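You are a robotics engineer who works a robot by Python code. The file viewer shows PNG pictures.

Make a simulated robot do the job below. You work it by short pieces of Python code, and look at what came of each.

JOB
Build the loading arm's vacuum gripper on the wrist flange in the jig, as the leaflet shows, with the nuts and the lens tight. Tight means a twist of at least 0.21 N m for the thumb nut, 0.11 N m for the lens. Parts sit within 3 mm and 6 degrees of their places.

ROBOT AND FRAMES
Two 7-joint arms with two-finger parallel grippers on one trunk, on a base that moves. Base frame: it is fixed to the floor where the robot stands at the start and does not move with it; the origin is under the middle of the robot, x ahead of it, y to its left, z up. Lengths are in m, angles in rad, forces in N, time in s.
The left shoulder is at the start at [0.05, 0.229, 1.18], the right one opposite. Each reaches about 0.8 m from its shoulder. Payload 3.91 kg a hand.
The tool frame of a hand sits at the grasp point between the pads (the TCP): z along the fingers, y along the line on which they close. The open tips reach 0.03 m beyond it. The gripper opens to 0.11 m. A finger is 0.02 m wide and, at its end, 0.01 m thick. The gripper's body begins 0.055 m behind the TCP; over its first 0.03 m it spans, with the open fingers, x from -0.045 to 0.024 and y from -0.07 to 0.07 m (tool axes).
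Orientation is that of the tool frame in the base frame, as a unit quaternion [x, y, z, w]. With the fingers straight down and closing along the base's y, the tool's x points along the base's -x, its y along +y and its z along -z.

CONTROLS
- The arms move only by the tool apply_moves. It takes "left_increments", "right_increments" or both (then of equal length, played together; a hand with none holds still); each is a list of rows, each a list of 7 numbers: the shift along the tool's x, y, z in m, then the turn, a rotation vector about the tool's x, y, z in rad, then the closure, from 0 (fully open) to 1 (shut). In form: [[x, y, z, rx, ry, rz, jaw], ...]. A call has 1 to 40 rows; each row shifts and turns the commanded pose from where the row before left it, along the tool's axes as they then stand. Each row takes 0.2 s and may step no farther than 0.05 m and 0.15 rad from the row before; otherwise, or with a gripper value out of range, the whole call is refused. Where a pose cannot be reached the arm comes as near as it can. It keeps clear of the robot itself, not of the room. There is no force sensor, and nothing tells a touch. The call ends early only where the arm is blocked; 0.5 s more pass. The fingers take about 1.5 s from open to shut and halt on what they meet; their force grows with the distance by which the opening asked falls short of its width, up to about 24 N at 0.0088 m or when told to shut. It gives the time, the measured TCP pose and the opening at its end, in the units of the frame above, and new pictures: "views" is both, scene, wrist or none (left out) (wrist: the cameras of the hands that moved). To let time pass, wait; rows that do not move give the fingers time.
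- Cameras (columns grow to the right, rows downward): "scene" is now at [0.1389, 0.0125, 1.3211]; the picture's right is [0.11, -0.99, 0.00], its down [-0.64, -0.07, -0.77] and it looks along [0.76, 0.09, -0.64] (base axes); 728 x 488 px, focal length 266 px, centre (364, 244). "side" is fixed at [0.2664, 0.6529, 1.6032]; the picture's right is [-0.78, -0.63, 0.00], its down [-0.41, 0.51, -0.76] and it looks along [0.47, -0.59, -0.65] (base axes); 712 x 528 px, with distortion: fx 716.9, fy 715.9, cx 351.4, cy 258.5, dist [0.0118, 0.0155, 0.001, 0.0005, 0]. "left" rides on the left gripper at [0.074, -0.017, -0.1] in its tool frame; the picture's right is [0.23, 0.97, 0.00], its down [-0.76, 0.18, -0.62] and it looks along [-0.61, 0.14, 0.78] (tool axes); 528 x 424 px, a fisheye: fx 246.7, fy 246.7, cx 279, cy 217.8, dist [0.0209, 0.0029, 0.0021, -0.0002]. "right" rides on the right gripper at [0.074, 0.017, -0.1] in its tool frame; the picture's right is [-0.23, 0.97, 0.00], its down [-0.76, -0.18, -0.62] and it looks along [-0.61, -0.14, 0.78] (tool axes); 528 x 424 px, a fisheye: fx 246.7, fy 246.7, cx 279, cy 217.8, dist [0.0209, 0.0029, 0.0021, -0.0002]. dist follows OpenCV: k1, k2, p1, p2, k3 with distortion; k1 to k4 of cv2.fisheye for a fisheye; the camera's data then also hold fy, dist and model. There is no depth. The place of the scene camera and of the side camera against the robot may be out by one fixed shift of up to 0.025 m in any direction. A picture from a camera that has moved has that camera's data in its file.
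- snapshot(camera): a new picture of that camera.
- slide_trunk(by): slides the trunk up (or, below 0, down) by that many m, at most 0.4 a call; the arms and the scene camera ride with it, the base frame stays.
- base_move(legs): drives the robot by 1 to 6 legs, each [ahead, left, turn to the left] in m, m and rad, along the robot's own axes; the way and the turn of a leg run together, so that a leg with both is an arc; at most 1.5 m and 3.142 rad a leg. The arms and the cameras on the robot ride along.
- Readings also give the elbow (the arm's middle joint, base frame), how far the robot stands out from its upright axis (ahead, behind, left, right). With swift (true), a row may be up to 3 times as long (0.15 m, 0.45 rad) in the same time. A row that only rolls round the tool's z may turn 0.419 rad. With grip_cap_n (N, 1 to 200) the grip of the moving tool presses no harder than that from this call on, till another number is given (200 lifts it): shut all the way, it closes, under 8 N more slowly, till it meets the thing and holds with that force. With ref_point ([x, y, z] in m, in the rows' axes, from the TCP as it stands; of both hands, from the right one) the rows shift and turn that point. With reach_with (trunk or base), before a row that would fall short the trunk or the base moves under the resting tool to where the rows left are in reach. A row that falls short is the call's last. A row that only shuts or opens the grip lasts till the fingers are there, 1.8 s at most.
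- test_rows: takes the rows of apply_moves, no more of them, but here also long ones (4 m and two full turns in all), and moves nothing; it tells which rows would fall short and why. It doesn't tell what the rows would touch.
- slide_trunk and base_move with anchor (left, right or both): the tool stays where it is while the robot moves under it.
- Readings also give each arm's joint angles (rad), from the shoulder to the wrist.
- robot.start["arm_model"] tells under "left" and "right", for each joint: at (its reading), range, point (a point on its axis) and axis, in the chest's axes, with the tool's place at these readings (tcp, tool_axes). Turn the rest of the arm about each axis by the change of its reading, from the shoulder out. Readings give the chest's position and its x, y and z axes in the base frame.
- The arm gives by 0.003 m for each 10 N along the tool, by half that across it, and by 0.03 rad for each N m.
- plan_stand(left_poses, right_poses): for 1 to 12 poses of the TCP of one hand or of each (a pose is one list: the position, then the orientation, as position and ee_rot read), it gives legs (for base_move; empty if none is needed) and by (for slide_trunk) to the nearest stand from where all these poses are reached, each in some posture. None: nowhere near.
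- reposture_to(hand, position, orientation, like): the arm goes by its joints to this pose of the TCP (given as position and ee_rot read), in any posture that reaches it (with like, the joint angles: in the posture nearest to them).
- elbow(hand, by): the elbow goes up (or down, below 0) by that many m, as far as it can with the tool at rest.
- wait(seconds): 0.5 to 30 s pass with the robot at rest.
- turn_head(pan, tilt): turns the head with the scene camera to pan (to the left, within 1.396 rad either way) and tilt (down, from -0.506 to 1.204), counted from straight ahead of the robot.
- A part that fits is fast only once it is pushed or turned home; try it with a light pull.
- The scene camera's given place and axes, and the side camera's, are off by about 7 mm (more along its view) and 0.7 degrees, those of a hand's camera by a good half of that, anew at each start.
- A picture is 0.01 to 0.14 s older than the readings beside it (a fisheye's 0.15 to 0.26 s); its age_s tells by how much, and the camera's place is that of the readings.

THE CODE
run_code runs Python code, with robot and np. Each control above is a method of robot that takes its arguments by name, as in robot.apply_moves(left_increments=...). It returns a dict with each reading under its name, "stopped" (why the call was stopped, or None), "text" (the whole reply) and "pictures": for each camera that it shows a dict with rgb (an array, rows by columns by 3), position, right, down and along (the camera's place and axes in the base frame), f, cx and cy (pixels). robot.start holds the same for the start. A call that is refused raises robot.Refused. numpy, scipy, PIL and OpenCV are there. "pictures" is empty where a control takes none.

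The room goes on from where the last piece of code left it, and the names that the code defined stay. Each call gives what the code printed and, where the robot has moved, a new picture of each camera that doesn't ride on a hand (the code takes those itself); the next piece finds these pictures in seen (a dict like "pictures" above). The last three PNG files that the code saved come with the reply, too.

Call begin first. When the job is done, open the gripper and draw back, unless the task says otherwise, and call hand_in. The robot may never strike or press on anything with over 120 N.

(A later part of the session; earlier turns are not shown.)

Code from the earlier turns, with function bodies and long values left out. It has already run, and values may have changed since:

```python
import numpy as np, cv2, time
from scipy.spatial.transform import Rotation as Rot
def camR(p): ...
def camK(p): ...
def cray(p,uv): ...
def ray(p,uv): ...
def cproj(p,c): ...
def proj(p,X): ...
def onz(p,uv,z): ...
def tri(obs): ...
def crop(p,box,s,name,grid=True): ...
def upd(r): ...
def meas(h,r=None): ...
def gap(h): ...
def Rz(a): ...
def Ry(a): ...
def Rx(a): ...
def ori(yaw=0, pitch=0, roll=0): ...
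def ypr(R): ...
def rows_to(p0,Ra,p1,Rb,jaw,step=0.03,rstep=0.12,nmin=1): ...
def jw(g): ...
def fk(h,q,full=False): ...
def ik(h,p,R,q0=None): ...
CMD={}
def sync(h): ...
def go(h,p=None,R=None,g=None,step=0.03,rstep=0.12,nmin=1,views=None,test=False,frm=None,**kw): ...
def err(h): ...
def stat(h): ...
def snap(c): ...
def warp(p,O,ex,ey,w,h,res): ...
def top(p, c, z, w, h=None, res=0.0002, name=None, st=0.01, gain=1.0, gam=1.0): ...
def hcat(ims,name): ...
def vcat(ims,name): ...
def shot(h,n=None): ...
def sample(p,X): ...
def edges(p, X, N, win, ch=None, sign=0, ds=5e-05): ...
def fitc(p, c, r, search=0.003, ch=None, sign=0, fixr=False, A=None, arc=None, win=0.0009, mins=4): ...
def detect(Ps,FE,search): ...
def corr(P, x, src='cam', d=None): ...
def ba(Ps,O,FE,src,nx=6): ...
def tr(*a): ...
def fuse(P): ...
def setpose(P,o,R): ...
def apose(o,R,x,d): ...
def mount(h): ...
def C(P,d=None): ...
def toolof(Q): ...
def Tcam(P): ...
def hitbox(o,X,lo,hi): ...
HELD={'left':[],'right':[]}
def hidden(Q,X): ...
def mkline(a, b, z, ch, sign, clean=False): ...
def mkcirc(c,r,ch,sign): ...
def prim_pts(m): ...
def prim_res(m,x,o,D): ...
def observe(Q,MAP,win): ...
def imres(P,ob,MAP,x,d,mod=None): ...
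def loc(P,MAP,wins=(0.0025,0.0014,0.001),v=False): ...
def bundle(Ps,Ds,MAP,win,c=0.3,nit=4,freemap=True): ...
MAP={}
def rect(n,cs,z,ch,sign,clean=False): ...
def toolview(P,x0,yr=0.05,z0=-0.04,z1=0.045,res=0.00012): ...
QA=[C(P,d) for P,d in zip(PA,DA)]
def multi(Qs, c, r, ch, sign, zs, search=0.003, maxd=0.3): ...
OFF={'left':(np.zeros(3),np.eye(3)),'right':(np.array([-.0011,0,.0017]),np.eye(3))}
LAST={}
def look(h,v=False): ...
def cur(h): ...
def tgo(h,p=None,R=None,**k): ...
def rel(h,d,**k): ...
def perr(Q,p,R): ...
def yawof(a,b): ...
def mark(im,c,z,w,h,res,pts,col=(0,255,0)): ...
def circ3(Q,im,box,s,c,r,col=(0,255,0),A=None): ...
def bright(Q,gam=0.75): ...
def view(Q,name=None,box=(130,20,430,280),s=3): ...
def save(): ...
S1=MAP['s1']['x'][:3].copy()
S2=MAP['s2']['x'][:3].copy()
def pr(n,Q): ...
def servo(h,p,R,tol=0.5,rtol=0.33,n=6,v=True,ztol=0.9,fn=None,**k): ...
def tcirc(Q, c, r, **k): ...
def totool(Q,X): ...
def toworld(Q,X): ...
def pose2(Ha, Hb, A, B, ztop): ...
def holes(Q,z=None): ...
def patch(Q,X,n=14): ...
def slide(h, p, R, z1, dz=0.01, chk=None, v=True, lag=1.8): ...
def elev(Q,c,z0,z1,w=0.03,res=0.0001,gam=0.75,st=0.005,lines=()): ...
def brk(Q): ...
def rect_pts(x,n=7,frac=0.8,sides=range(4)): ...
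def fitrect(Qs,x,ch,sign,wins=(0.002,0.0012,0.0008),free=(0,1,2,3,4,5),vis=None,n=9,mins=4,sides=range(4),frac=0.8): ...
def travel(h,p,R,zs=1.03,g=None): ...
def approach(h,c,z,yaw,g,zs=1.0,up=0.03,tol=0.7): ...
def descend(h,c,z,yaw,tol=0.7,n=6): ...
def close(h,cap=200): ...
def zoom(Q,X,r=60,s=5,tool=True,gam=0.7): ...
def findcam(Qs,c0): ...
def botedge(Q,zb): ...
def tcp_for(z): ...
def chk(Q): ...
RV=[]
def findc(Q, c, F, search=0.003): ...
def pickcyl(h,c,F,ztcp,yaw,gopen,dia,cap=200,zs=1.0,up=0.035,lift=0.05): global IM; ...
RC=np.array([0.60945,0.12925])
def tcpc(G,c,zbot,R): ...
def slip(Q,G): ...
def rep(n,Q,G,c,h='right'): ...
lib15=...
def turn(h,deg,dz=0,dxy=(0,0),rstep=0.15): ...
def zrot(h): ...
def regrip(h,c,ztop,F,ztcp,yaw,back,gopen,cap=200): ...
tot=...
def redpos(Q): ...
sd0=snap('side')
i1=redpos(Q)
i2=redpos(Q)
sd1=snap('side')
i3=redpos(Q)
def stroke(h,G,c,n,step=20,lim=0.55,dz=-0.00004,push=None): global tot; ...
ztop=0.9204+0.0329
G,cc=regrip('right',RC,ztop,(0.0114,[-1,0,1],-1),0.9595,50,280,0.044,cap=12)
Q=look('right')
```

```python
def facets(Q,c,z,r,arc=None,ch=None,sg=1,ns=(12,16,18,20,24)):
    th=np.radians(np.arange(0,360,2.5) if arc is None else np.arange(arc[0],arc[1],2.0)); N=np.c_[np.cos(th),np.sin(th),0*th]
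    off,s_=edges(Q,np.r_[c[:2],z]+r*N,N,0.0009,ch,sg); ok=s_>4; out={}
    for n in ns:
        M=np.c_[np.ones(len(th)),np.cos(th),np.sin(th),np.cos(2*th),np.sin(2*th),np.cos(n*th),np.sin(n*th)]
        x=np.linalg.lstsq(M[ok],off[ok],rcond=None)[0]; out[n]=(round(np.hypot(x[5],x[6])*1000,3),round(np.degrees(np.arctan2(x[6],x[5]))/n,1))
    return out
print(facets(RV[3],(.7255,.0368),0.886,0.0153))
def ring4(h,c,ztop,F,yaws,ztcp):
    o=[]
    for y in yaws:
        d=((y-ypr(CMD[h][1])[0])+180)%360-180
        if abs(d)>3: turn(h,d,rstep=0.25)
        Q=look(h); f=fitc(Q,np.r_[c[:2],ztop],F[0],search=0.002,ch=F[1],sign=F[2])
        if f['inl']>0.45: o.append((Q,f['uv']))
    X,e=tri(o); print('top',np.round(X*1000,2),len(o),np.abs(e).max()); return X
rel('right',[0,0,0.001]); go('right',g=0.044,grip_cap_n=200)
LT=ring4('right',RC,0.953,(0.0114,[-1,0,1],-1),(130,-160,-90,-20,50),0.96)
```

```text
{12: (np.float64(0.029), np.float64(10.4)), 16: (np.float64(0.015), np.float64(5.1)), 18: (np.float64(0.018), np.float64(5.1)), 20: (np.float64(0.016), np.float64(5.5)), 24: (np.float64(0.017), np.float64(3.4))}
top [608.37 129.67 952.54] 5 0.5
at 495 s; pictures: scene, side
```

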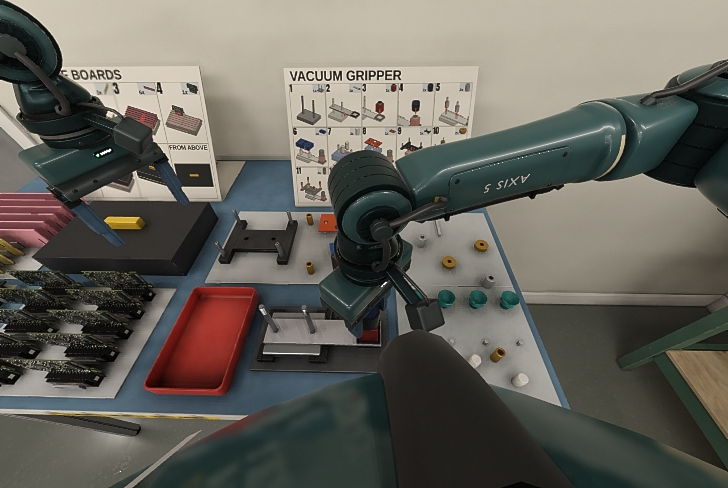

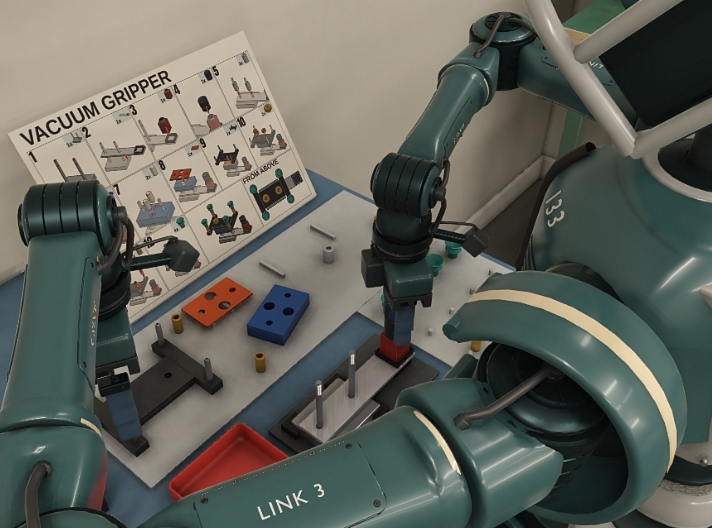

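```python
print({k:(float(a),float(b)) for k,(a,b) in facets(RV[3],(.7255,.0368),0.886,0.0153,ns=range(8,21)).items()})
R=ori(50); Q=servo('right',np.r_[LT[:2]+[0.0005,-0.0002],0.959],R,tol=0.4,v=False); print(perr(Q,np.r_[LT[:2],0.959],R),OFF['right'][0]*1000,zrot('right'))
Q=close('right',12); zt=totool(Q,LT)[2]; FT=[(zt,0.0114,[-1,0,1],-1)]; G=dict(c=findc(Tcam(Q),[0,0],FT,0.002),FT=FT,zb=zt+0.0329,h='right')
rel('right',[0,0,-0.0015]); Q=look('right'); rep(0,Q,G,RC)
stroke('right',G,RC,14,lim=0.4)
```

```text
{8: (0.014, -0.8), 9: (0.027, -19.7), 10: (0.033, -2.3), 11: (0.016, -1.8), 12: (0.029, 10.4), 13: (0.036, -0.0), 14: (0.126, -10.4), 15: (0.028, 6.3), 16: (0.015, 5.1), 17: (0.009, 8.0), 18: (0.018, 5.1), 19: (0.036, -1.8), 20: (0.016, 5.5)}
(array([ 0.4026, -0.5194,  0.247 ]), array([ 0.1079, -0.1565, -0.0315])) [-0.5316 -0.0902  1.1007] -0.5126442912983029
gap 0.0307 T [0.6089 0.1293 0.9592] [50.02 -0.09  0.24]
   fits [(array([-0.27,  0.21]), np.float64(11.51), 0.92)]
0 xy [-0.76  0.49] bot 919.54 off [-0.48  0.11  2.49] rot [ 0.31 -0.07 -0.47] slip [ 0.02 -0.02] gap 0.0307
-860 xy [0.39 0.57] bot 919.77 off [0.64 0.26 2.76] rot [ 0.14 -0.03 -0.18] slip [0.02 0.03] gap 0.0307
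-880 xy [0.63 0.49] bot 919.42 off [0.71 0.19 2.45] rot [ 0.09 -0.15 -0.18] slip [ 0.05 -0.01] gap 0.0307
-900 xy [0.08 0.21] bot 919.47 off [-0.02 -0.29  2.54] rot [ 0.37 -0.29 -0.35] slip [0.19 0.  ] gap 0.0307
-920 xy [0.11 0.21] bot 919.21 off [-0.04 -0.1   2.32] rot [ 0.14 -0.24 -0.69] slip [ 0.09 -0.05] gap 0.0308
-940 xy [-0.19  0.19] bot 919.16 off [-0.52 -0.09  2.3 ] rot [ 0.18 -0.4  -0.52] slip [0.06 0.02] gap 0.0308
-960 xy [-0.46  0.16] bot 919.23 off [-0.79  0.1   2.42] rot [-0.02 -0.35 -0.48] slip [0.09 0.06] gap 0.0308
-980 xy [-1.25  0.39] bot 919.18 off [-1.54  0.32  2.42] rot [ 0.13 -0.25 -0.51] slip [0.19 0.11] gap 0.0307
-1000 xy [-1.21  0.4 ] bot 919.34 off [-1.45  0.47  2.61] rot [ 0.03 -0.21 -0.36] slip [ 0.25 -0.01] gap 0.0307
-1020 xy [-0.98  0.37] bot 919.31 off [-1.01  0.54  2.62] rot [ 0.    0.02 -0.55] slip [ 0.27 -0.1 ] gap 0.0308
-1040 xy [-1.01  0.31] bot 919.28 off [-0.94  0.58  2.64] rot [-0.06  0.06 -0.71] slip [ 0.15 -0.  ] gap 0.0307
-1060 xy [-0.6   0.31] bot 919.08 off [-0.52  0.51  2.47] rot [ 0.07 -0.04 -0.42] slip [ 0.14 -0.  ] gap 0.0307
-1080 xy [-1.37  0.19] bot 919.14 off [-1.17  0.35  2.57] rot [ 0.14  0.01 -0.29] slip [ 0.17 -0.06] gap 0.0308
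-1100 xy [-1.11 -0.15] bot 919.07 off [-0.86  0.15  2.54] rot [-0.11 -0.03 -0.28] slip [-2.06  0.15] gap 0.0308
-1120 xy [-1.8  -0.22] bot 918.66 off [-1.3  -0.09  2.17] rot [ 0.06  0.22 -0.17] slip [-2.57 -0.27] gap 0.0311
at 521 s; pictures: scene, side
```

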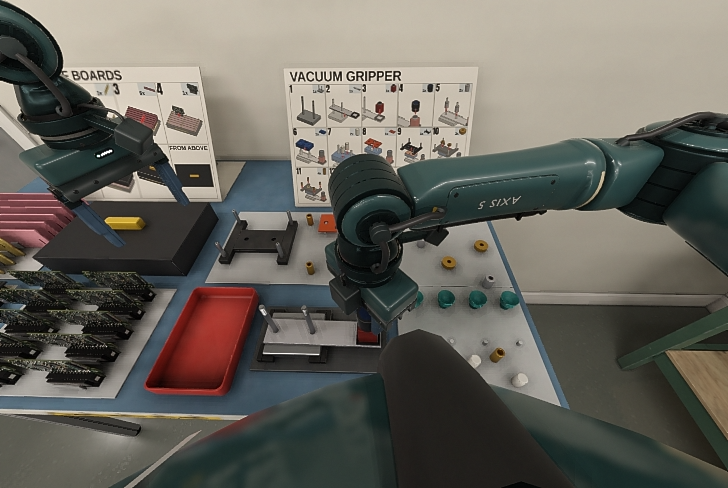

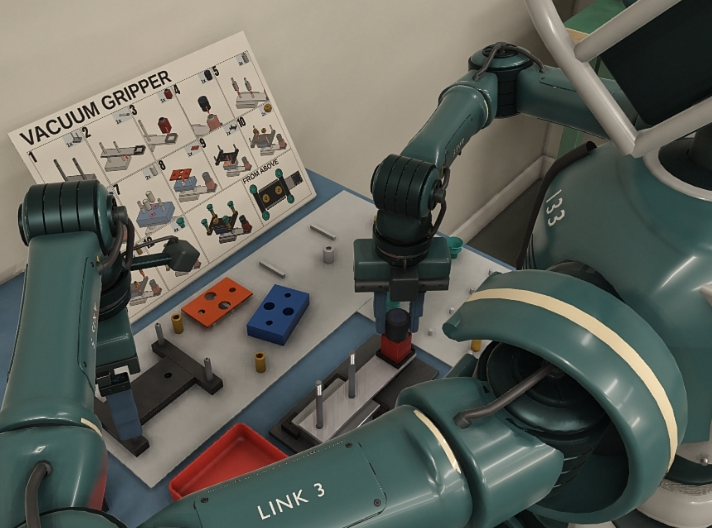

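```python
Q=LAST['right']
hcat([zoom(Q,[0,0,0.03],65,5.5),crop(bright(snap('side')),(365,295,425,375),9,None)],'a.png')
print(zrot('right'))
```

```text
-0.16992476405445534
at 521 s; pictures: a.png
```

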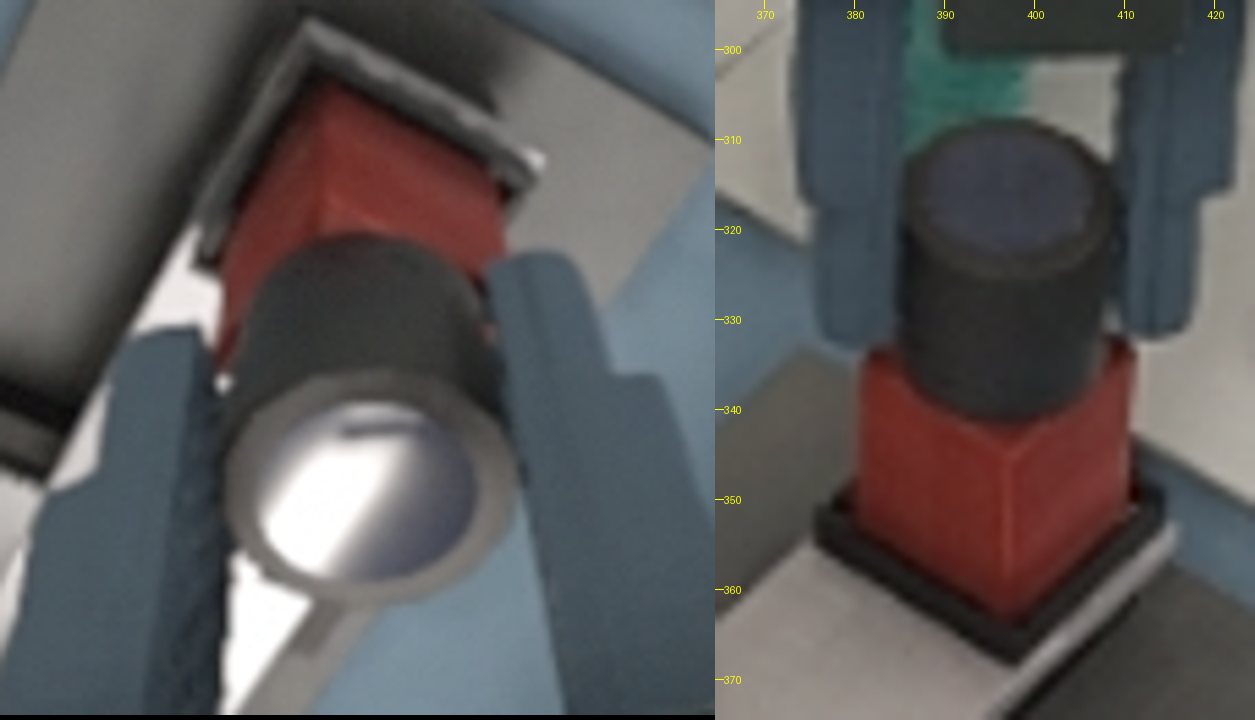

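```python
def rotm(h,n=3):
    Qs=[look(h) for i in range(n)]; return np.mean([q['T'][0] for q in Qs],0),Rot.from_matrix([q['T'][1] for q in Qs]).mean()
def release_twist(h,g):
    a,A=rotm(h); go(h,g=g,grip_cap_n=200); b,B=rotm(h); w=(A*B.inv()).as_rotvec()
    print('spring-back mm',np.round((a-b)*1000,2),'deg',np.round(np.degrees(w),3),'twist Nm %.3f'%(w[2]/0.03)); return w[2]/0.03
release_twist('right',0.044)
hcat([zoom(LAST['right'],[0,0,0.03],65,5.5),crop(bright(snap('side')),(365,295,425,375),9,None)],'a.png')
```

```text
spring-back mm [-0.92 -1.08 -0.02] deg [0.033 0.448 0.486] twist Nm 0.283
at 525 s; pictures: scene, side, a.png
```

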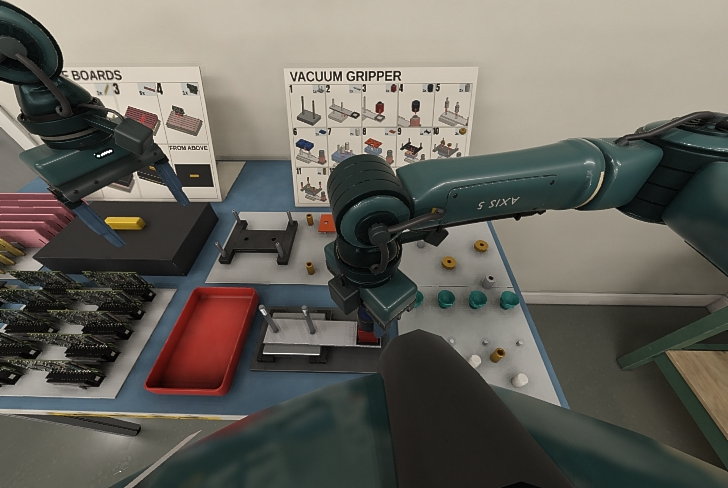

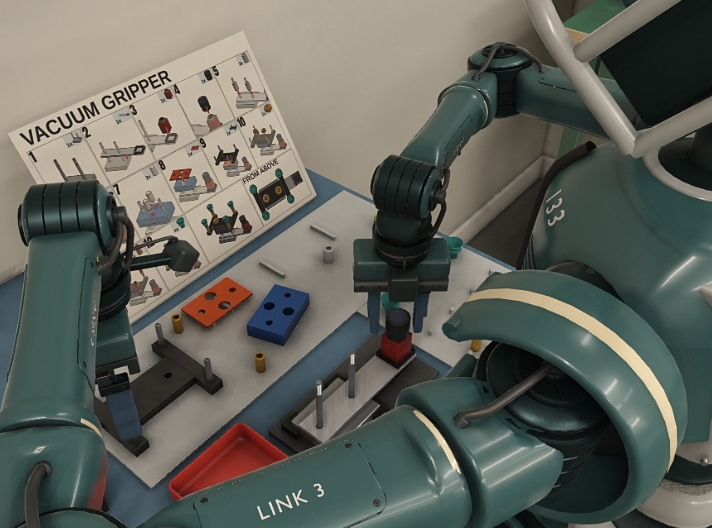

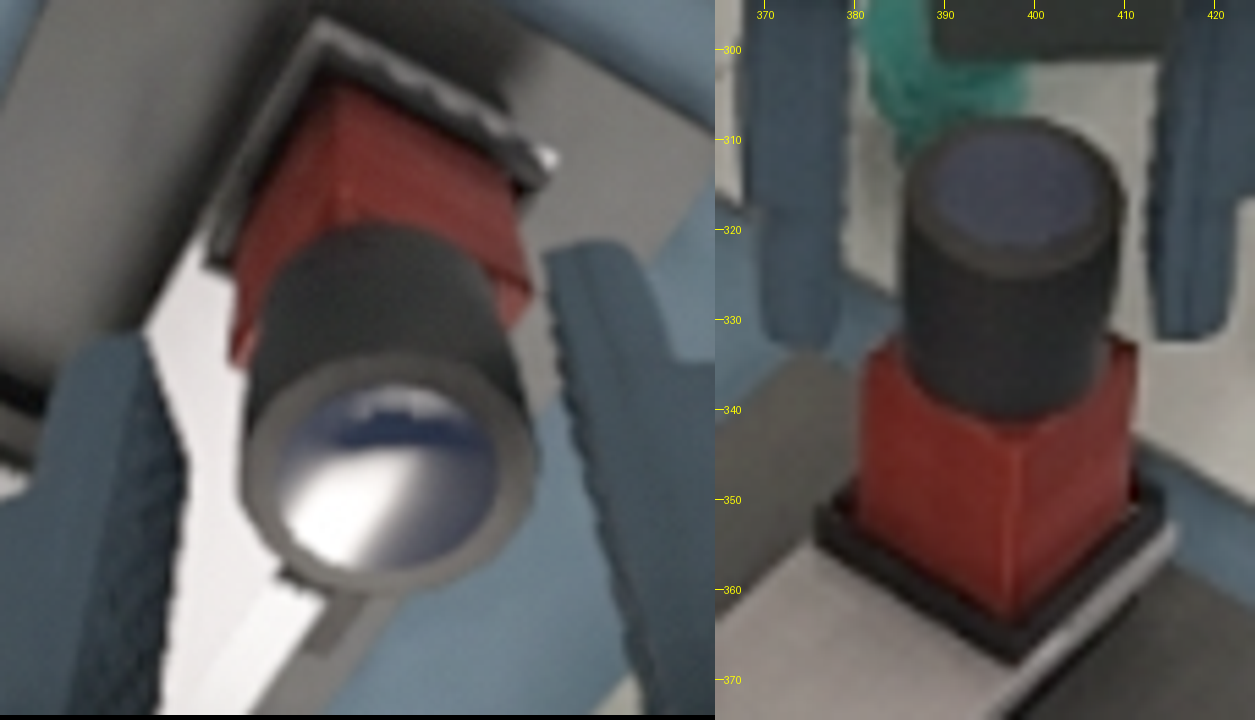

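```python
LT=ring4('right',RC,0.952,(0.0114,[-1,0,1],-1),(130,-160,-90,-20),0.96)
turn('right',20); R=ori(0); Q=servo('right',np.r_[LT[:2],0.964],R,tol=0.5,v=False); print(perr(Q,np.r_[LT[:2],0.964],R),OFF['right'][0]*1000,zrot('right'))
Q=close('right',12); zt=totool(Q,LT)[2]; FT=[(zt,0.0114,[-1,0,1],-1)]; G=dict(c=findc(Tcam(Q),[0,0],FT,0.002),FT=FT,zb=zt+0.0329,h='right'); z0=Q['T'][0][2]
for i in range(6):
    rel('right',[0,0,-0.002]); Q=look('right'); rep(i,Q,G,RC)
    if Q['T'][0][2]<z0-0.0025: break
```

```text
top [606.55 129.73 952.11] 4 0.4
(array([-0.0716,  0.0916,  0.8771]), array([-0.142 ,  0.0456,  0.2129])) [ 0.0682 -0.1404  2.8522] -0.39334652528932246
gap 0.0311 T [0.6065 0.1298 0.9649] [ 0.22 -0.05 -0.14]
   fits [(array([-0.38,  0.16]), np.float64(11.51), 0.62)]
0 xy [-2.57  0.54] bot 919.11 off [ 0.11 -0.23  4.78] rot [ 0.2   0.05 -0.39] slip [ 0.04 -0.  ] gap 0.0311
1 xy [-2.44  0.68] bot 918.66 off [ 0.15 -0.1   6.33] rot [ 0.21 -0.05 -0.41] slip [-0.15 -0.14] gap 0.031
2 xy [-2.36  0.66] bot 916.42 off [ 0.24 -0.11  6.09] rot [ 0.2  -0.06 -0.43] slip [-1.61 -0.23] gap 0.031
at 540 s; pictures: scene, side
```

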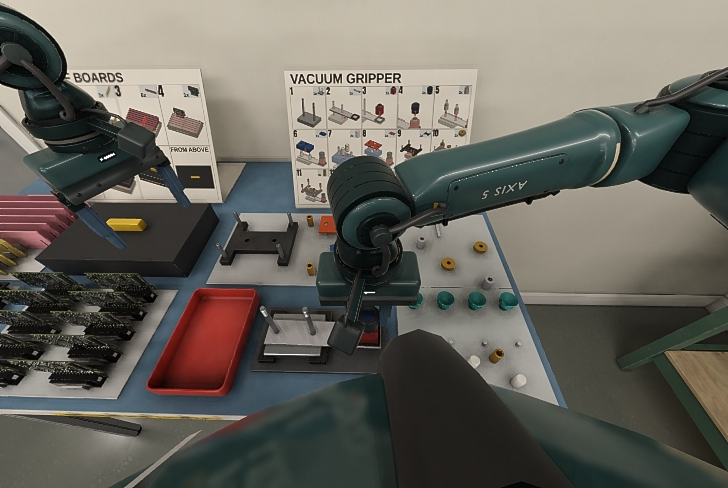

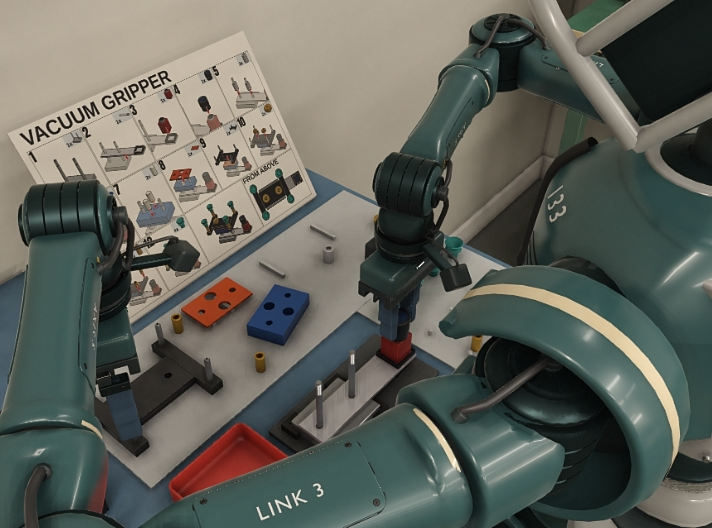

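```python
rel('right',[0,0,0.003]); go('right',g=0.044,grip_cap_n=200)
R=ori(0); Q=servo('right',np.r_[LT[:2],0.958],R,tol=0.5,v=False); print(perr(Q,np.r_[LT[:2],0.958],R),OFF['right'][0]*1000,zrot('right'))
Q=close('right',200); zt=totool(Q,LT)[2]; FT=[(zt,0.0114,[-1,0,1],-1)]; G=dict(c=findc(Tcam(Q),[0,0],FT,0.002),FT=FT,zb=zt+0.0329,h='right')
rel('right',[0,0,-0.0015]); Q=look('right'); rep(0,Q,G,RC)
for i in range(6):
    turn('right',-4); Q=look('right'); rep(-4*(i+1),Q,G,RC)
    if np.abs(slip(Q,G)).max()>2.5: break
release_twist('right',0.044)
hcat([zoom(LAST['right'],[0,0,0.03],65,5.5),crop(bright(snap('side')),(365,295,425,375),9,None)],'a.png')
```

```text
(array([ 0.0454,  0.0514, -0.006 ]), array([-0.1099, -0.2338,  0.1355])) [-0.4208 -0.0623  2.0808] -0.29436534602417086
gap 0.0305 T [0.6066 0.1298 0.958 ] [ 0.14  0.24 -0.1 ]
   fits [(array([0.06, 0.23]), np.float64(11.42), 0.58)]
0 xy [-2.72  0.7 ] bot 919.14 off [-0.39 -0.06  3.5 ] rot [ 0.11 -0.31 -0.29] slip [0.05 0.03] gap 0.0305
-4 xy [-2.66  0.57] bot 919.01 off [-0.21 -0.19  3.37] rot [ 0.1  -0.12  0.21] slip [0.19 0.02] gap 0.0302
-8 xy [-2.5   0.63] bot 918.84 off [-0.17 -0.11  3.2 ] rot [ 0.05 -0.29 -0.06] slip [ 0.08 -0.07] gap 0.0306
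-12 xy [-3.51  0.77] bot 918.87 off [-1.02  0.02  3.24] rot [ 0.07 -0.04  0.28] slip [-0.13 -0.09] gap 0.0306
-16 xy [-3.54  0.47] bot 918.49 off [-1.06 -0.34  2.86] rot [ 0.14 -0.04  0.21] slip [ 0.01 -0.06] gap 0.0303
-20 xy [-2.87  0.26] bot 918.43 off [-0.37 -0.49  2.8 ] rot [ 0.04 -0.01 -0.1 ] slip [ 0.72 -0.12] gap 0.0308
-24 xy [-2.75  0.11] bot 918.43 off [-0.26 -0.64  2.8 ] rot [ 0.04 -0.    0.11] slip [ 1.01 -0.12] gap 0.0303
spring-back mm [ 0.02  0.05 -0.11] deg [-0.019 -0.012  0.487] twist Nm 0.283
at 557 s; pictures: scene, side, a.png
```

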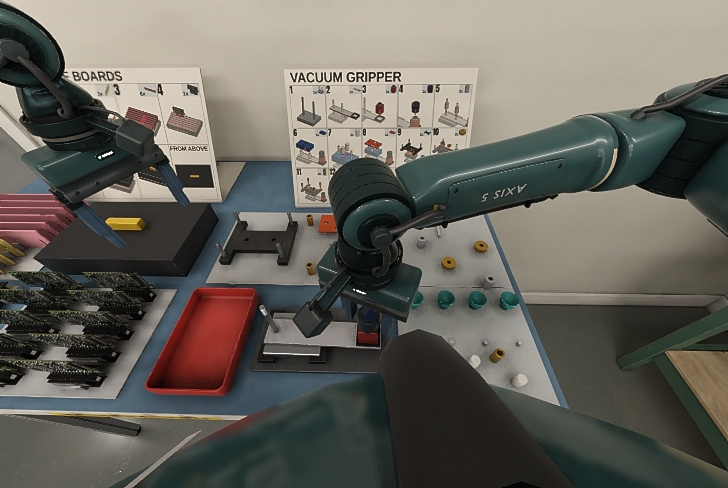

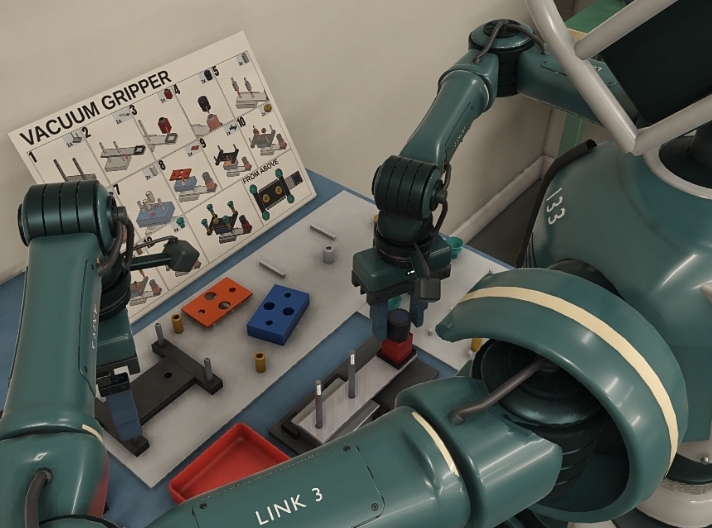

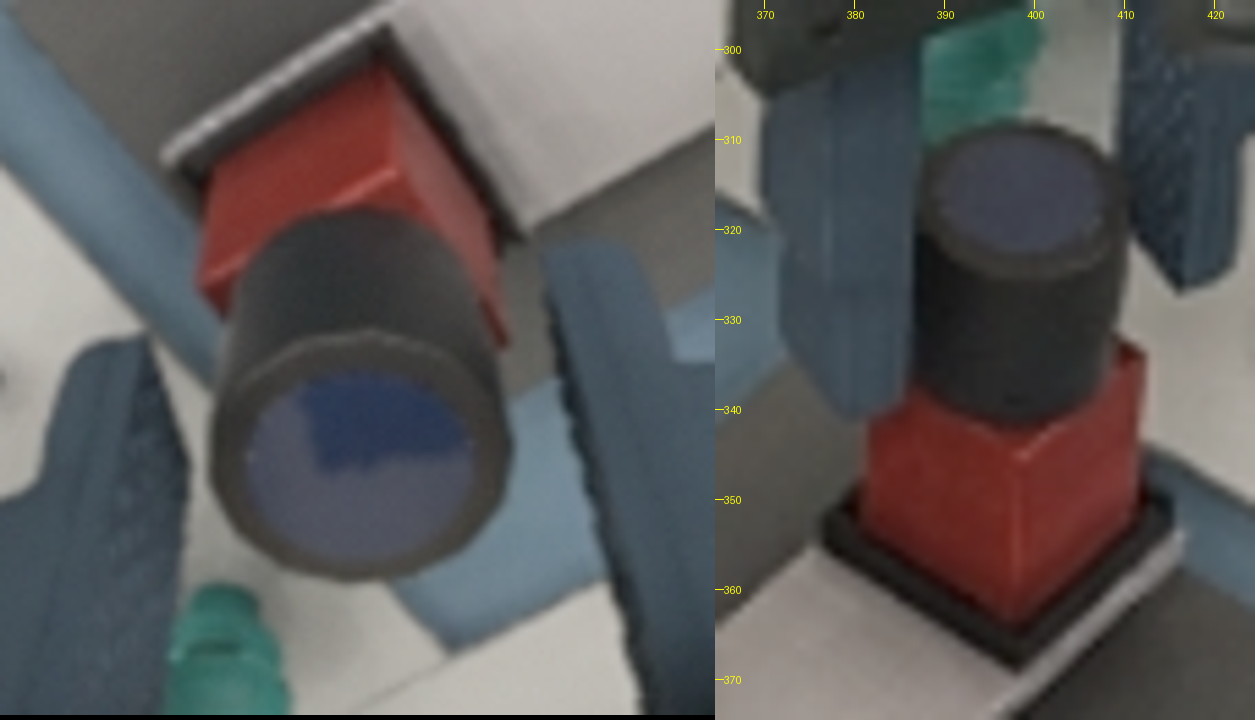

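```python
rel('right',[0,0,0.045],step=0.015)
tgo('right',[0.61,0.10,1.01],ori(-91),test=True); Qa=look('right')
tgo('right',[0.685,0.17,1.01],ori(0),test=True); Qb=look('right')
def brkpose(Qs):
    x=fitrect(Qs,[0.609,0.178,0.879,np.radians(-2),0.04,0.05],None,-1,free=(0,3,4),sides=(0,2),wins=(0.003,0.0015,0.001))
    u=np.array([-np.sin(x[3]),np.cos(x[3])]); print(' x at seat %.2f  at studs %.2f %.2f'%tuple(1000*(x[0]+u[0]/u[1]*(y-x[1])) for y in (0.129,S2[1],S1[1]))); return x
bx=brkpose([Qa,Qb])
print(multi([Qa,Qb],LT,0.0114,[-1,0,1],-1,[0.952]))
top(Qb,(0.609,0.2),0.879,0.24,0.12,res=0.0002,name='b.png')
```

```text
rect [607.41 178.   879.  ] ang -2.92 size [40.51 50.  ] n 36 med 0.08
 x at seat 604.91  at studs 609.49 612.54
(2, array([605.21, 129.65, 951.58]), np.float64(11.4), np.float64(0.15))
at 565 s; pictures: scene, side, b.png
```

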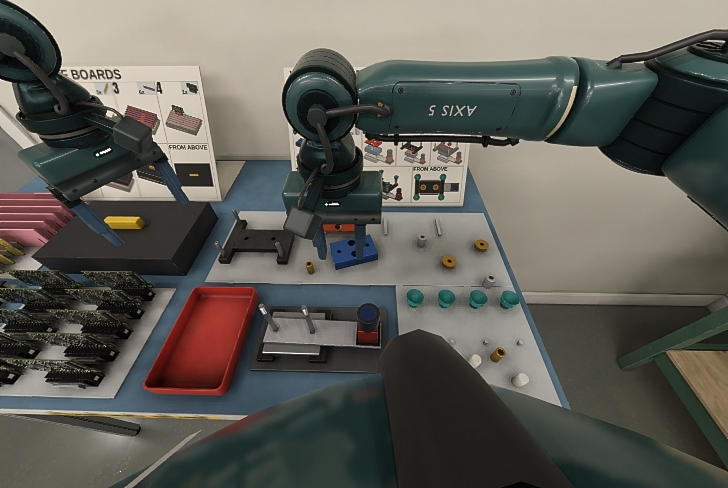

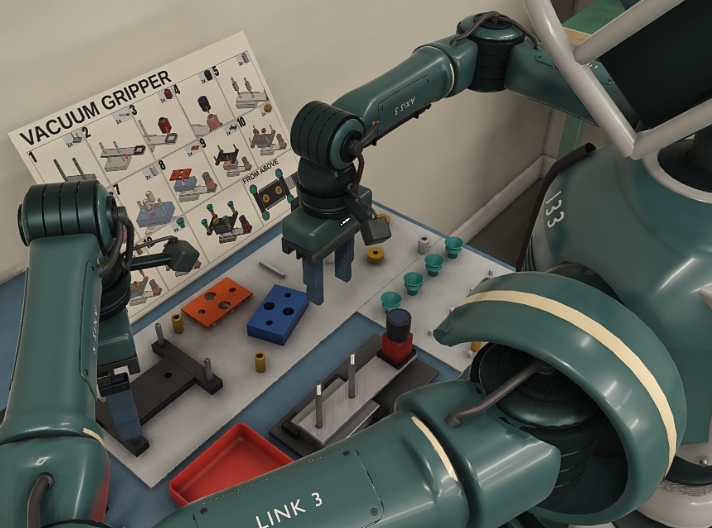

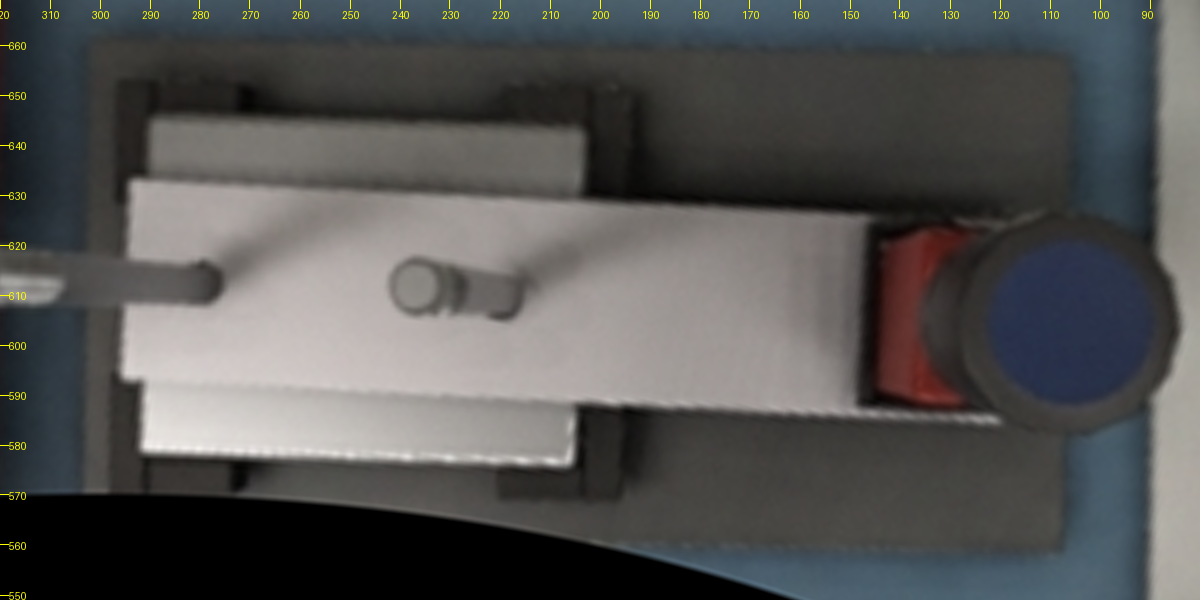

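```python
MOV={k:MAP.pop(k) for k in ('F0','F1','F2','F3','s1','s2')}
Qa=loc(Qa,MAP,v=True);Qb=loc(Qb,MAP,v=True)
tgo('right',[0.685,0.25,1.01],ori(0),test=True); Qc=look('right',True)
tgo('right',[0.61,0.18,1.01],ori(-91),test=True); Qd=look('right',True)
def studs(Qs):
    out=[]
    for S in (S1,S2):
        o=[fitc(q,S,0.003,search=0.002,sign=-1) for q in Qs if not hidden(q,S[None])[0] and 10<proj(q,S)[0,1]<280]
        print([(np.round(f['c'][:2]*1000,2),round(f['r']*1000,2),float(f['inl'])) for f in o])
        o=[f['c'] for f in o if f['inl']>0.6 and abs(f['r']-.003)<.0005]; out.append(np.mean(o,0) if o else S)
    return out
print(S1,S2); print(studs([Qa,Qb,Qc,Qd]))
f0=fitrect([QA[4],QA[35],QA[31],QA[34]],[0.6107,0.2492,0.874,np.radians(-1),0.069,0.089],None,-1,free=(0,1,3,4,5))
f1=fitrect([Qa,Qb,Qc,Qd],f0,None,-1,free=(0,1,3,4,5))
```

```text
loc n 229 / 233 med 0.14 d [ 0.49  0.19 -0.46] [ 0.02 -0.02  0.07] sd [0.21 0.27 0.11]
loc n 221 / 236 med 0.17 d [-0.16 -0.02  0.52] [-0.05  0.02  0.01] sd [0.28 0.27 0.12]
loc n 204 / 225 med 0.18 d [-0.27  0.42 -0.5 ] [ 0.03  0.05 -0.01] sd [0.28 0.3  0.16]
loc n 250 / 258 med 0.15 d [-0.03 -0.14 -0.08] [-0.03  0.05 -0.04] sd [0.2  0.29 0.14]
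[0.6116 0.2788 0.9605] [0.6106 0.2188 0.9605]
[(array([611.8 , 279.36]), np.float64(3.05), 0.94), (array([612.07, 278.82]), np.float64(2.7), 1.0), (array([612.2 , 278.37]), np.float64(2.76), 1.0)]
[(array([610.08, 219.13]), np.float64(2.69), 1.0), (array([610.36, 219.49]), np.float64(2.55), 1.0), (array([612.17, 218.9 ]), np.float64(3.78), 0.29)]
[array([0.612 , 0.2789, 0.9605]), array([0.6102, 0.2193, 0.9605])]
rect [611.1  248.72 874.  ] ang -1.04 size [69.63 88.72] n 136 med 0.1
rect [611.1 248.8 874. ] ang -1.74 size [69.48 88.71] n 84 med 0.12
at 570 s; pictures: scene, side
```

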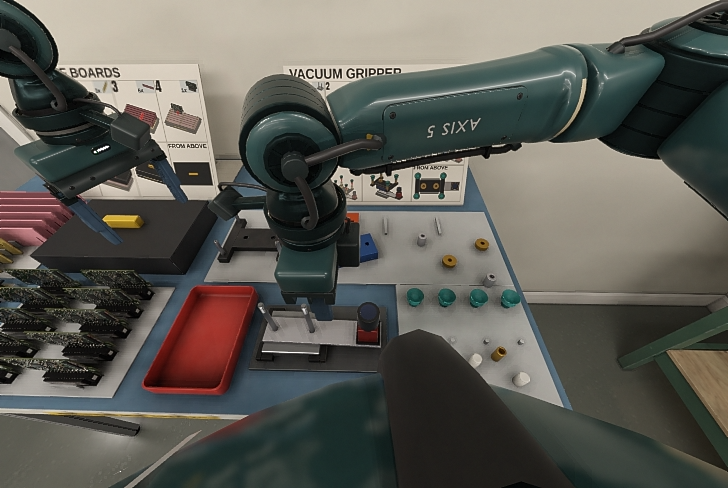

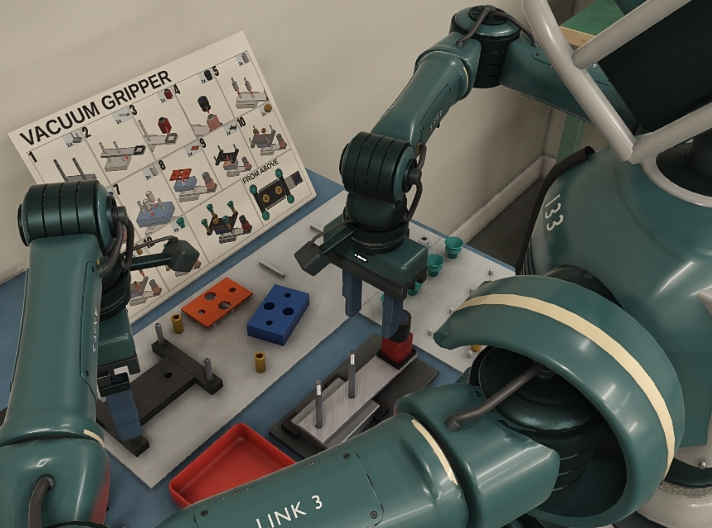

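```python
LT=np.array([0.6052,0.1296,0.9518]); R=ori(-90)
travel('right',np.r_[LT[:2],0.995],R,1.01,g=0.044); Q=servo('right',np.r_[LT[:2],0.995],R,tol=1,v=False)
c=findc(Q,LT,[(LT[2],0.0114,[-1,0,1],-1)])
Q=servo('right',np.r_[c,0.960],R,tol=0.5,v=False,step=0.01)
Q=close('right',12); zt=totool(Q,LT)[2]; FT=[(zt,0.0114,[-1,0,1],-1)]; G=dict(c=findc(Tcam(Q),[0,0],FT,0.002),FT=FT,zb=zt+0.0329,h='right')
TG=np.array([0.6075,0.1290]); rep(0,Q,G,TG)
turn('right',2.0,dxy=(0.002,-0.0003)); Q=look('right'); rep(1,Q,G,TG)
for i in range(4):
    e=toworld(Q,np.r_[G['c'],G['zb']])[:2]-TG
    if abs(e[0])<0.0005: break
    rel('right',[-0.7*e[0],0,0]); Q=look('right'); rep(2+i,Q,G,TG)
go('right',g=0.044,grip_cap_n=200); rel('right',[0,0,0.05],step=0.015)
Qa=look('right'); tgo('right',[0.61,0.18,1.01],ori(-91),test=True); Qd=look('right')
tgo('right',[0.685,0.25,1.01],ori(0),test=True); Qc=look('right')
tgo('right',[0.685,0.17,1.01],ori(0),test=True); Qb=look('right')
bx=brkpose([Qa,Qb,Qd]); f1=fitrect([Qa,Qb,Qc,Qd],f1,None,-1,free=(0,1,3,4,5)); print(studs([Qa,Qb,Qc,Qd]))
print(multi([Qa,Qb,Qd],LT+[.002,0,0],0.0114,[-1,0,1],-1,[0.952]))
```

```text
fits [(array([605.26, 129.7 ]), np.float64(11.38), 0.94)]
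gap 0.0311 T [0.6053 0.1293 0.9597] [-90.24   0.07  -0.09]
   fits [(array([0.57, 0.34]), np.float64(11.38), 1.0)]
0 xy [-1.94  0.86] bot 918.90 off [-1.84 -0.64  2.21] rot [ 0.14 -0.11 -0.65] slip [ 0. -0.] gap 0.0311
1 xy [-0.02 -0.41] bot 918.84 off [-1.84 -1.69  2.14] rot [ 0.24 -0.01 -0.56] slip [-0.02  0.04] gap 0.0311
rect [608.54 178.   879.  ] ang -1.92 size [40.52 50.  ] n 52 med 0.06
 x at seat 606.90  at studs 609.91 611.93
rect [611.08 249.   874.  ] ang -1.63 size [69.51 88.61] n 93 med 0.12
[(array([611.8, 279.3]), np.float64(3.07), 0.92), (array([611.76, 278.98]), np.float64(2.68), 1.0), (array([612.25, 278.47]), np.float64(2.77), 0.9)]
[(array([610.33, 218.72]), np.float64(2.74), 1.0), (array([610.1 , 219.02]), np.float64(2.66), 1.0), (array([610.12, 219.68]), np.float64(2.57), 0.98), (array([612.55, 216.84]), 3.0, 0.0)]
[array([0.6119, 0.2789, 0.9605]), array([0.6102, 0.2191, 0.9605])]
None
at 590 s; pictures: scene, side
```

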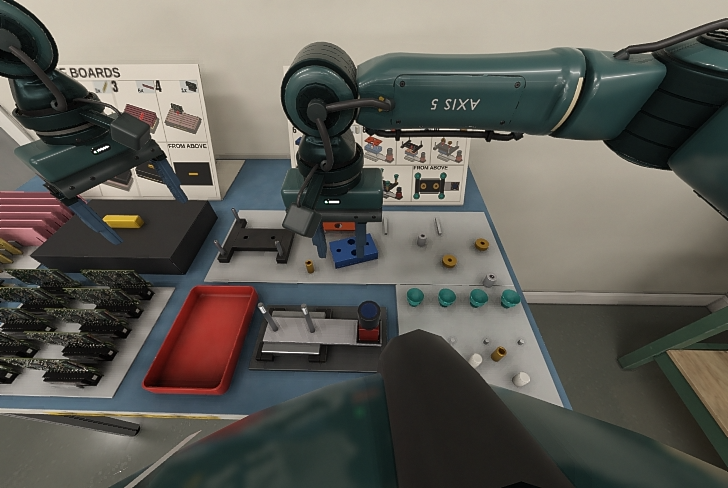

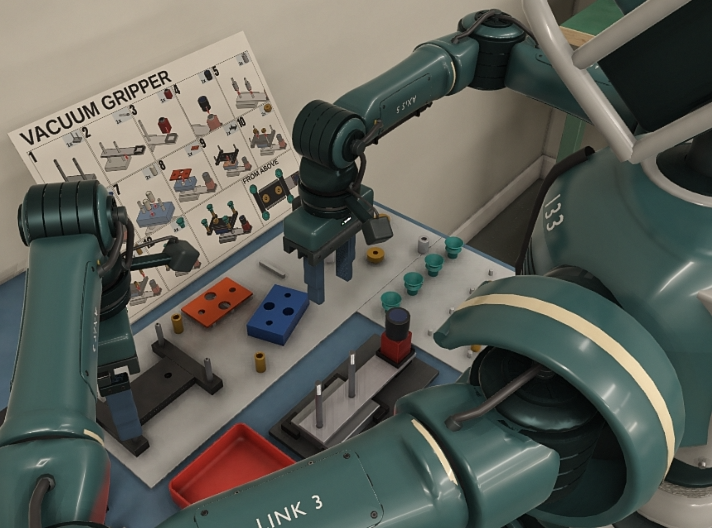

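```python
def moveprims(D,c0,c1,da):
    Rm=Rz(da)[:2,:2]
    for k,m in D.items():
        if m['t']=='l': m['a']=Rm@(m['a']-c0)+c1; m['b']=Rm@(m['b']-c0)+c1; m['n']=Rm@m['n']
        else: m['x'][:2]=Rm@(m['x'][:2]-c0)+c1
moveprims(MOV,f0[:2],f1[:2],f1[3]-f0[3]); S1=MOV['s1']['x'][:3].copy(); S2=MOV['s2']['x'][:3].copy(); print(S1,S2)
MAP.update({k:m for k,m in MOV.items() if k[0]=='F'}); fcur=f1.copy()
lib16 = r'''
def tcpc(G,c,zbot,R): return np.r_[c[:2],zbot]-R@np.r_[G['c'],G['zb']]
def botof(Q,G): return toworld(Q,np.r_[G['c'],G['zb']])
def lower(G,c,zend,dzf,lag=2.0,tries=8,v=True,stop_ok=0.0025,ctol=0.4):
    # guide a held part down a vertical line until its underside is at zend; on a catch, ease off and nudge to the middle
    h=G['h']; Q=LAST[h]; offs=[OFF[h][0][2]]; n=0; out=[]
    while True:
        b=botof(Q,G); ex=b[:2]-c[:2]; zo=np.median(offs[-4:]); l=(OFF[h][0][2]-zo)*1000; zc=b[2]-l/1000
        out.append('%.1f(%.1f,%.1f|%.1f)'%(b[2]*1000,ex[0]*1000,ex[1]*1000,l))
        if l>lag:
            if b[2]<zend+stop_ok: res='seated'; break
            n+=1
            if n>tries: res='JAM'; break
            d=-ex/max(np.linalg.norm(ex),1e-6)*0.0005
            rel(h,[d[0],d[1],max(0,(l-lag-0.6)/1000)])
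        else:
            if zc<zend+0.0003: res='down'; break
            if l<1.2: offs.append(OFF[h][0][2])
            cxy=np.where(np.abs(ex)>ctol/1000,-0.55*ex,0)
            rel(h,[cxy[0],cxy[1],-min(dzf(b[2]),zc-zend)],step=0.004)
        Q=look(h)
    if v: print(' '.join(out))
    print(res); return Q,res
def hover(G,c,ztip,yaw,zs=1.02,tol=0.45,clear=0.002,fit=None):
    global IM
    h=G['h']; R=ori(yaw); c=np.array(c[:2],float)
    travel(h,tcpc(G,c,ztip+0.022,R),R,zs); Q=servo(h,tcpc(G,c,ztip+0.022,R),R,tol=1.2,ztol=2,v=False); IM=[zoom(Q,[0,0,0.035],50,3.5)]
    if fit:
        c2=findc(Q,c,fit,0.002)
        if c2 is not None:
            assert np.linalg.norm(c2-c)<0.0012,'target moved'
            c=(c+c2)/2
    Q=servo(h,tcpc(G,c,ztip+clear,R),R,tol=tol,ztol=1.2,v=False,n=12,step=0.008); IM.append(zoom(Q,[0,0,0.035],50,3.5))
    b=botof(Q,G); print('hover',np.round((b[:2]-c)*1000,2),round(b[2]*1000,1),np.round(ypr(Q['T'][1]),2)); return c
def letgo(h,g,up):
    go(h,g=g,grip_cap_n=200); HELD[h]=[]; Q=look(h); IM.append(zoom(Q,[0,0,0.035],50,3.5)); rel(h,[0,0,up],step=0.012); hcat(IM,'b.png')
'''
open('lib16.py','w').write(lib16); exec(lib16)
FSP=[(0.8793,0.0043,None,1),(0.879,0.0087,None,-1)]
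G=pickcyl('right',[.8159,.01475],FSP,0.891,-90,0.032,0.018,zs=1.0); print(G)
```

```text
[0.6119 0.2791 0.9605] [0.6102 0.2191 0.9605]
   fits [(array([815.89,  14.81]), np.float64(4.57), 0.96), (array([815.8 ,  14.98]), np.float64(8.64), 0.54)]
at grasp [-0.56 -0.32  0.29] [ 0.15 -0.12 -0.1 ]
   fits [(array([816.09,  14.65]), np.float64(4.6), 0.79), (array([815.81,  14.85]), np.float64(8.78), 0.69)]
gap 0.0162 T [0.8154 0.0143 0.8913] [-90.14  -0.12   0.09]
   fits [(array([0.46, 0.15]), np.float64(4.43), 0.58)]
   fits [(array([0.35, 0.2 ]), np.float64(4.43), 0.73)]
{'c': array([0.0003, 0.0002]), 'c0': array([0.0005, 0.0001]), 'FT': [(np.float64(0.012003735741583013), 0.0043, None, 1), (np.float64(0.012303734727219495), 0.0087, None, -1)], 'zb': np.float64(0.037302027418402606), 'h': 'right'}
at 603 s; pictures: scene, side, a.png
```

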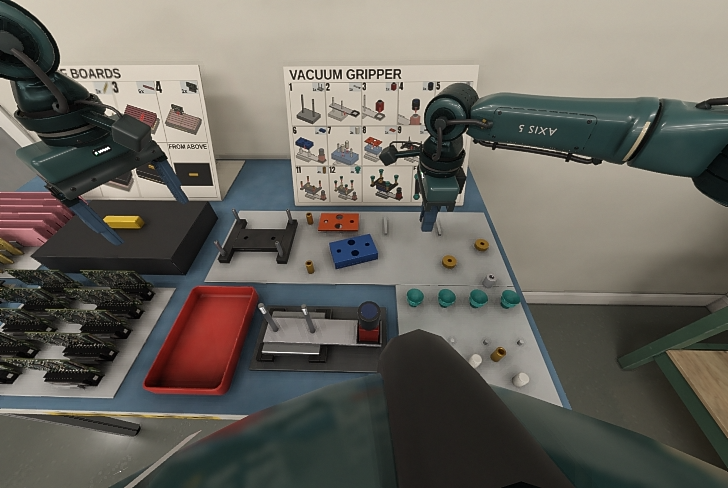

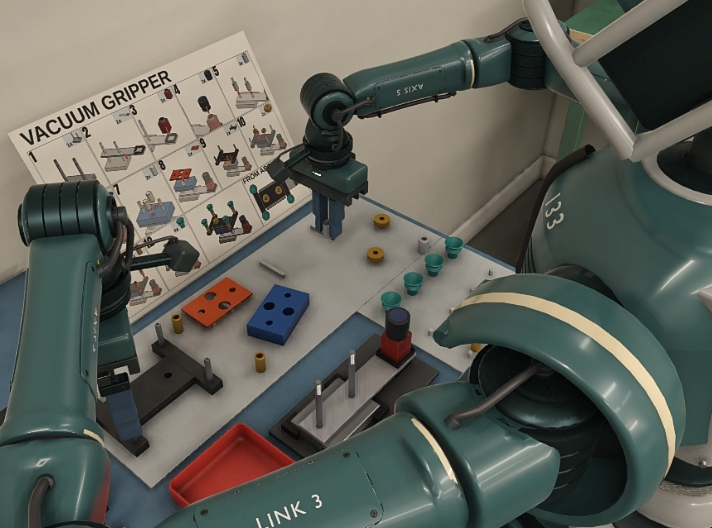

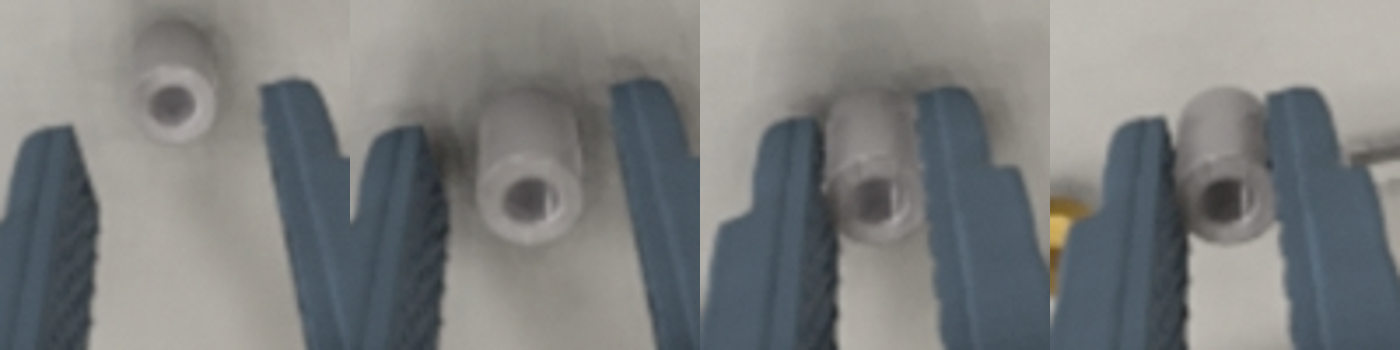

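```python
go('left',[0.68,0.57,1.08],ori(20),test=True)
dzs=lambda z: 0.002 if z>0.955 else (0.004 if z>0.9465 else (0.002 if z>0.936 else (0.008 if z>0.889 else 0.003)))
FS=[(0.9605,0.0029,None,-1)]
c=hover(G,S1,0.9605,-90,fit=FS)
Q,res=lower(G,c,0.880,dzs); IM.append(zoom(Q,[0,0,0.035],50,3.5)); hcat(IM,'b.png')
if res in('down','seated'): letgo('right',0.034,0.085)
```

```text
fits [(array([612.06, 279.36]), np.float64(2.74), 0.67)]
hover [ 0.38 -0.09] 962.0 [-90.23  -0.07   0.05]
962.0(0.4,-0.1|0.0) 960.2(0.3,-0.4|0.2) 959.0(0.2,0.8|1.0) 956.3(0.3,0.2|0.2) 955.2(0.2,0.3|1.0) 953.1(0.2,0.2|0.4) 949.1(0.3,0.2|0.0) 945.0(0.2,0.4|-0.1) 942.6(-0.8,0.1|-0.5) 940.5(0.2,0.1|-0.5) 938.8(0.2,0.1|-0.0) 937.4(0.3,0.1|0.7) 935.8(0.2,0.3|1.1) 927.2(-0.4,0.1|0.1) 920.1(-0.4,-0.6|0.8) 911.4(-0.4,-0.6|-0.2) 903.2(0.2,0.4|-0.4) 895.6(0.2,0.4|0.3) 887.7(0.3,-0.5|0.2) 885.6(0.4,-0.3|1.1) 881.6(0.5,-0.3|-0.1) 879.5(-0.6,-0.3|-0.5)
down
at 642 s; pictures: scene, side, b.png
```

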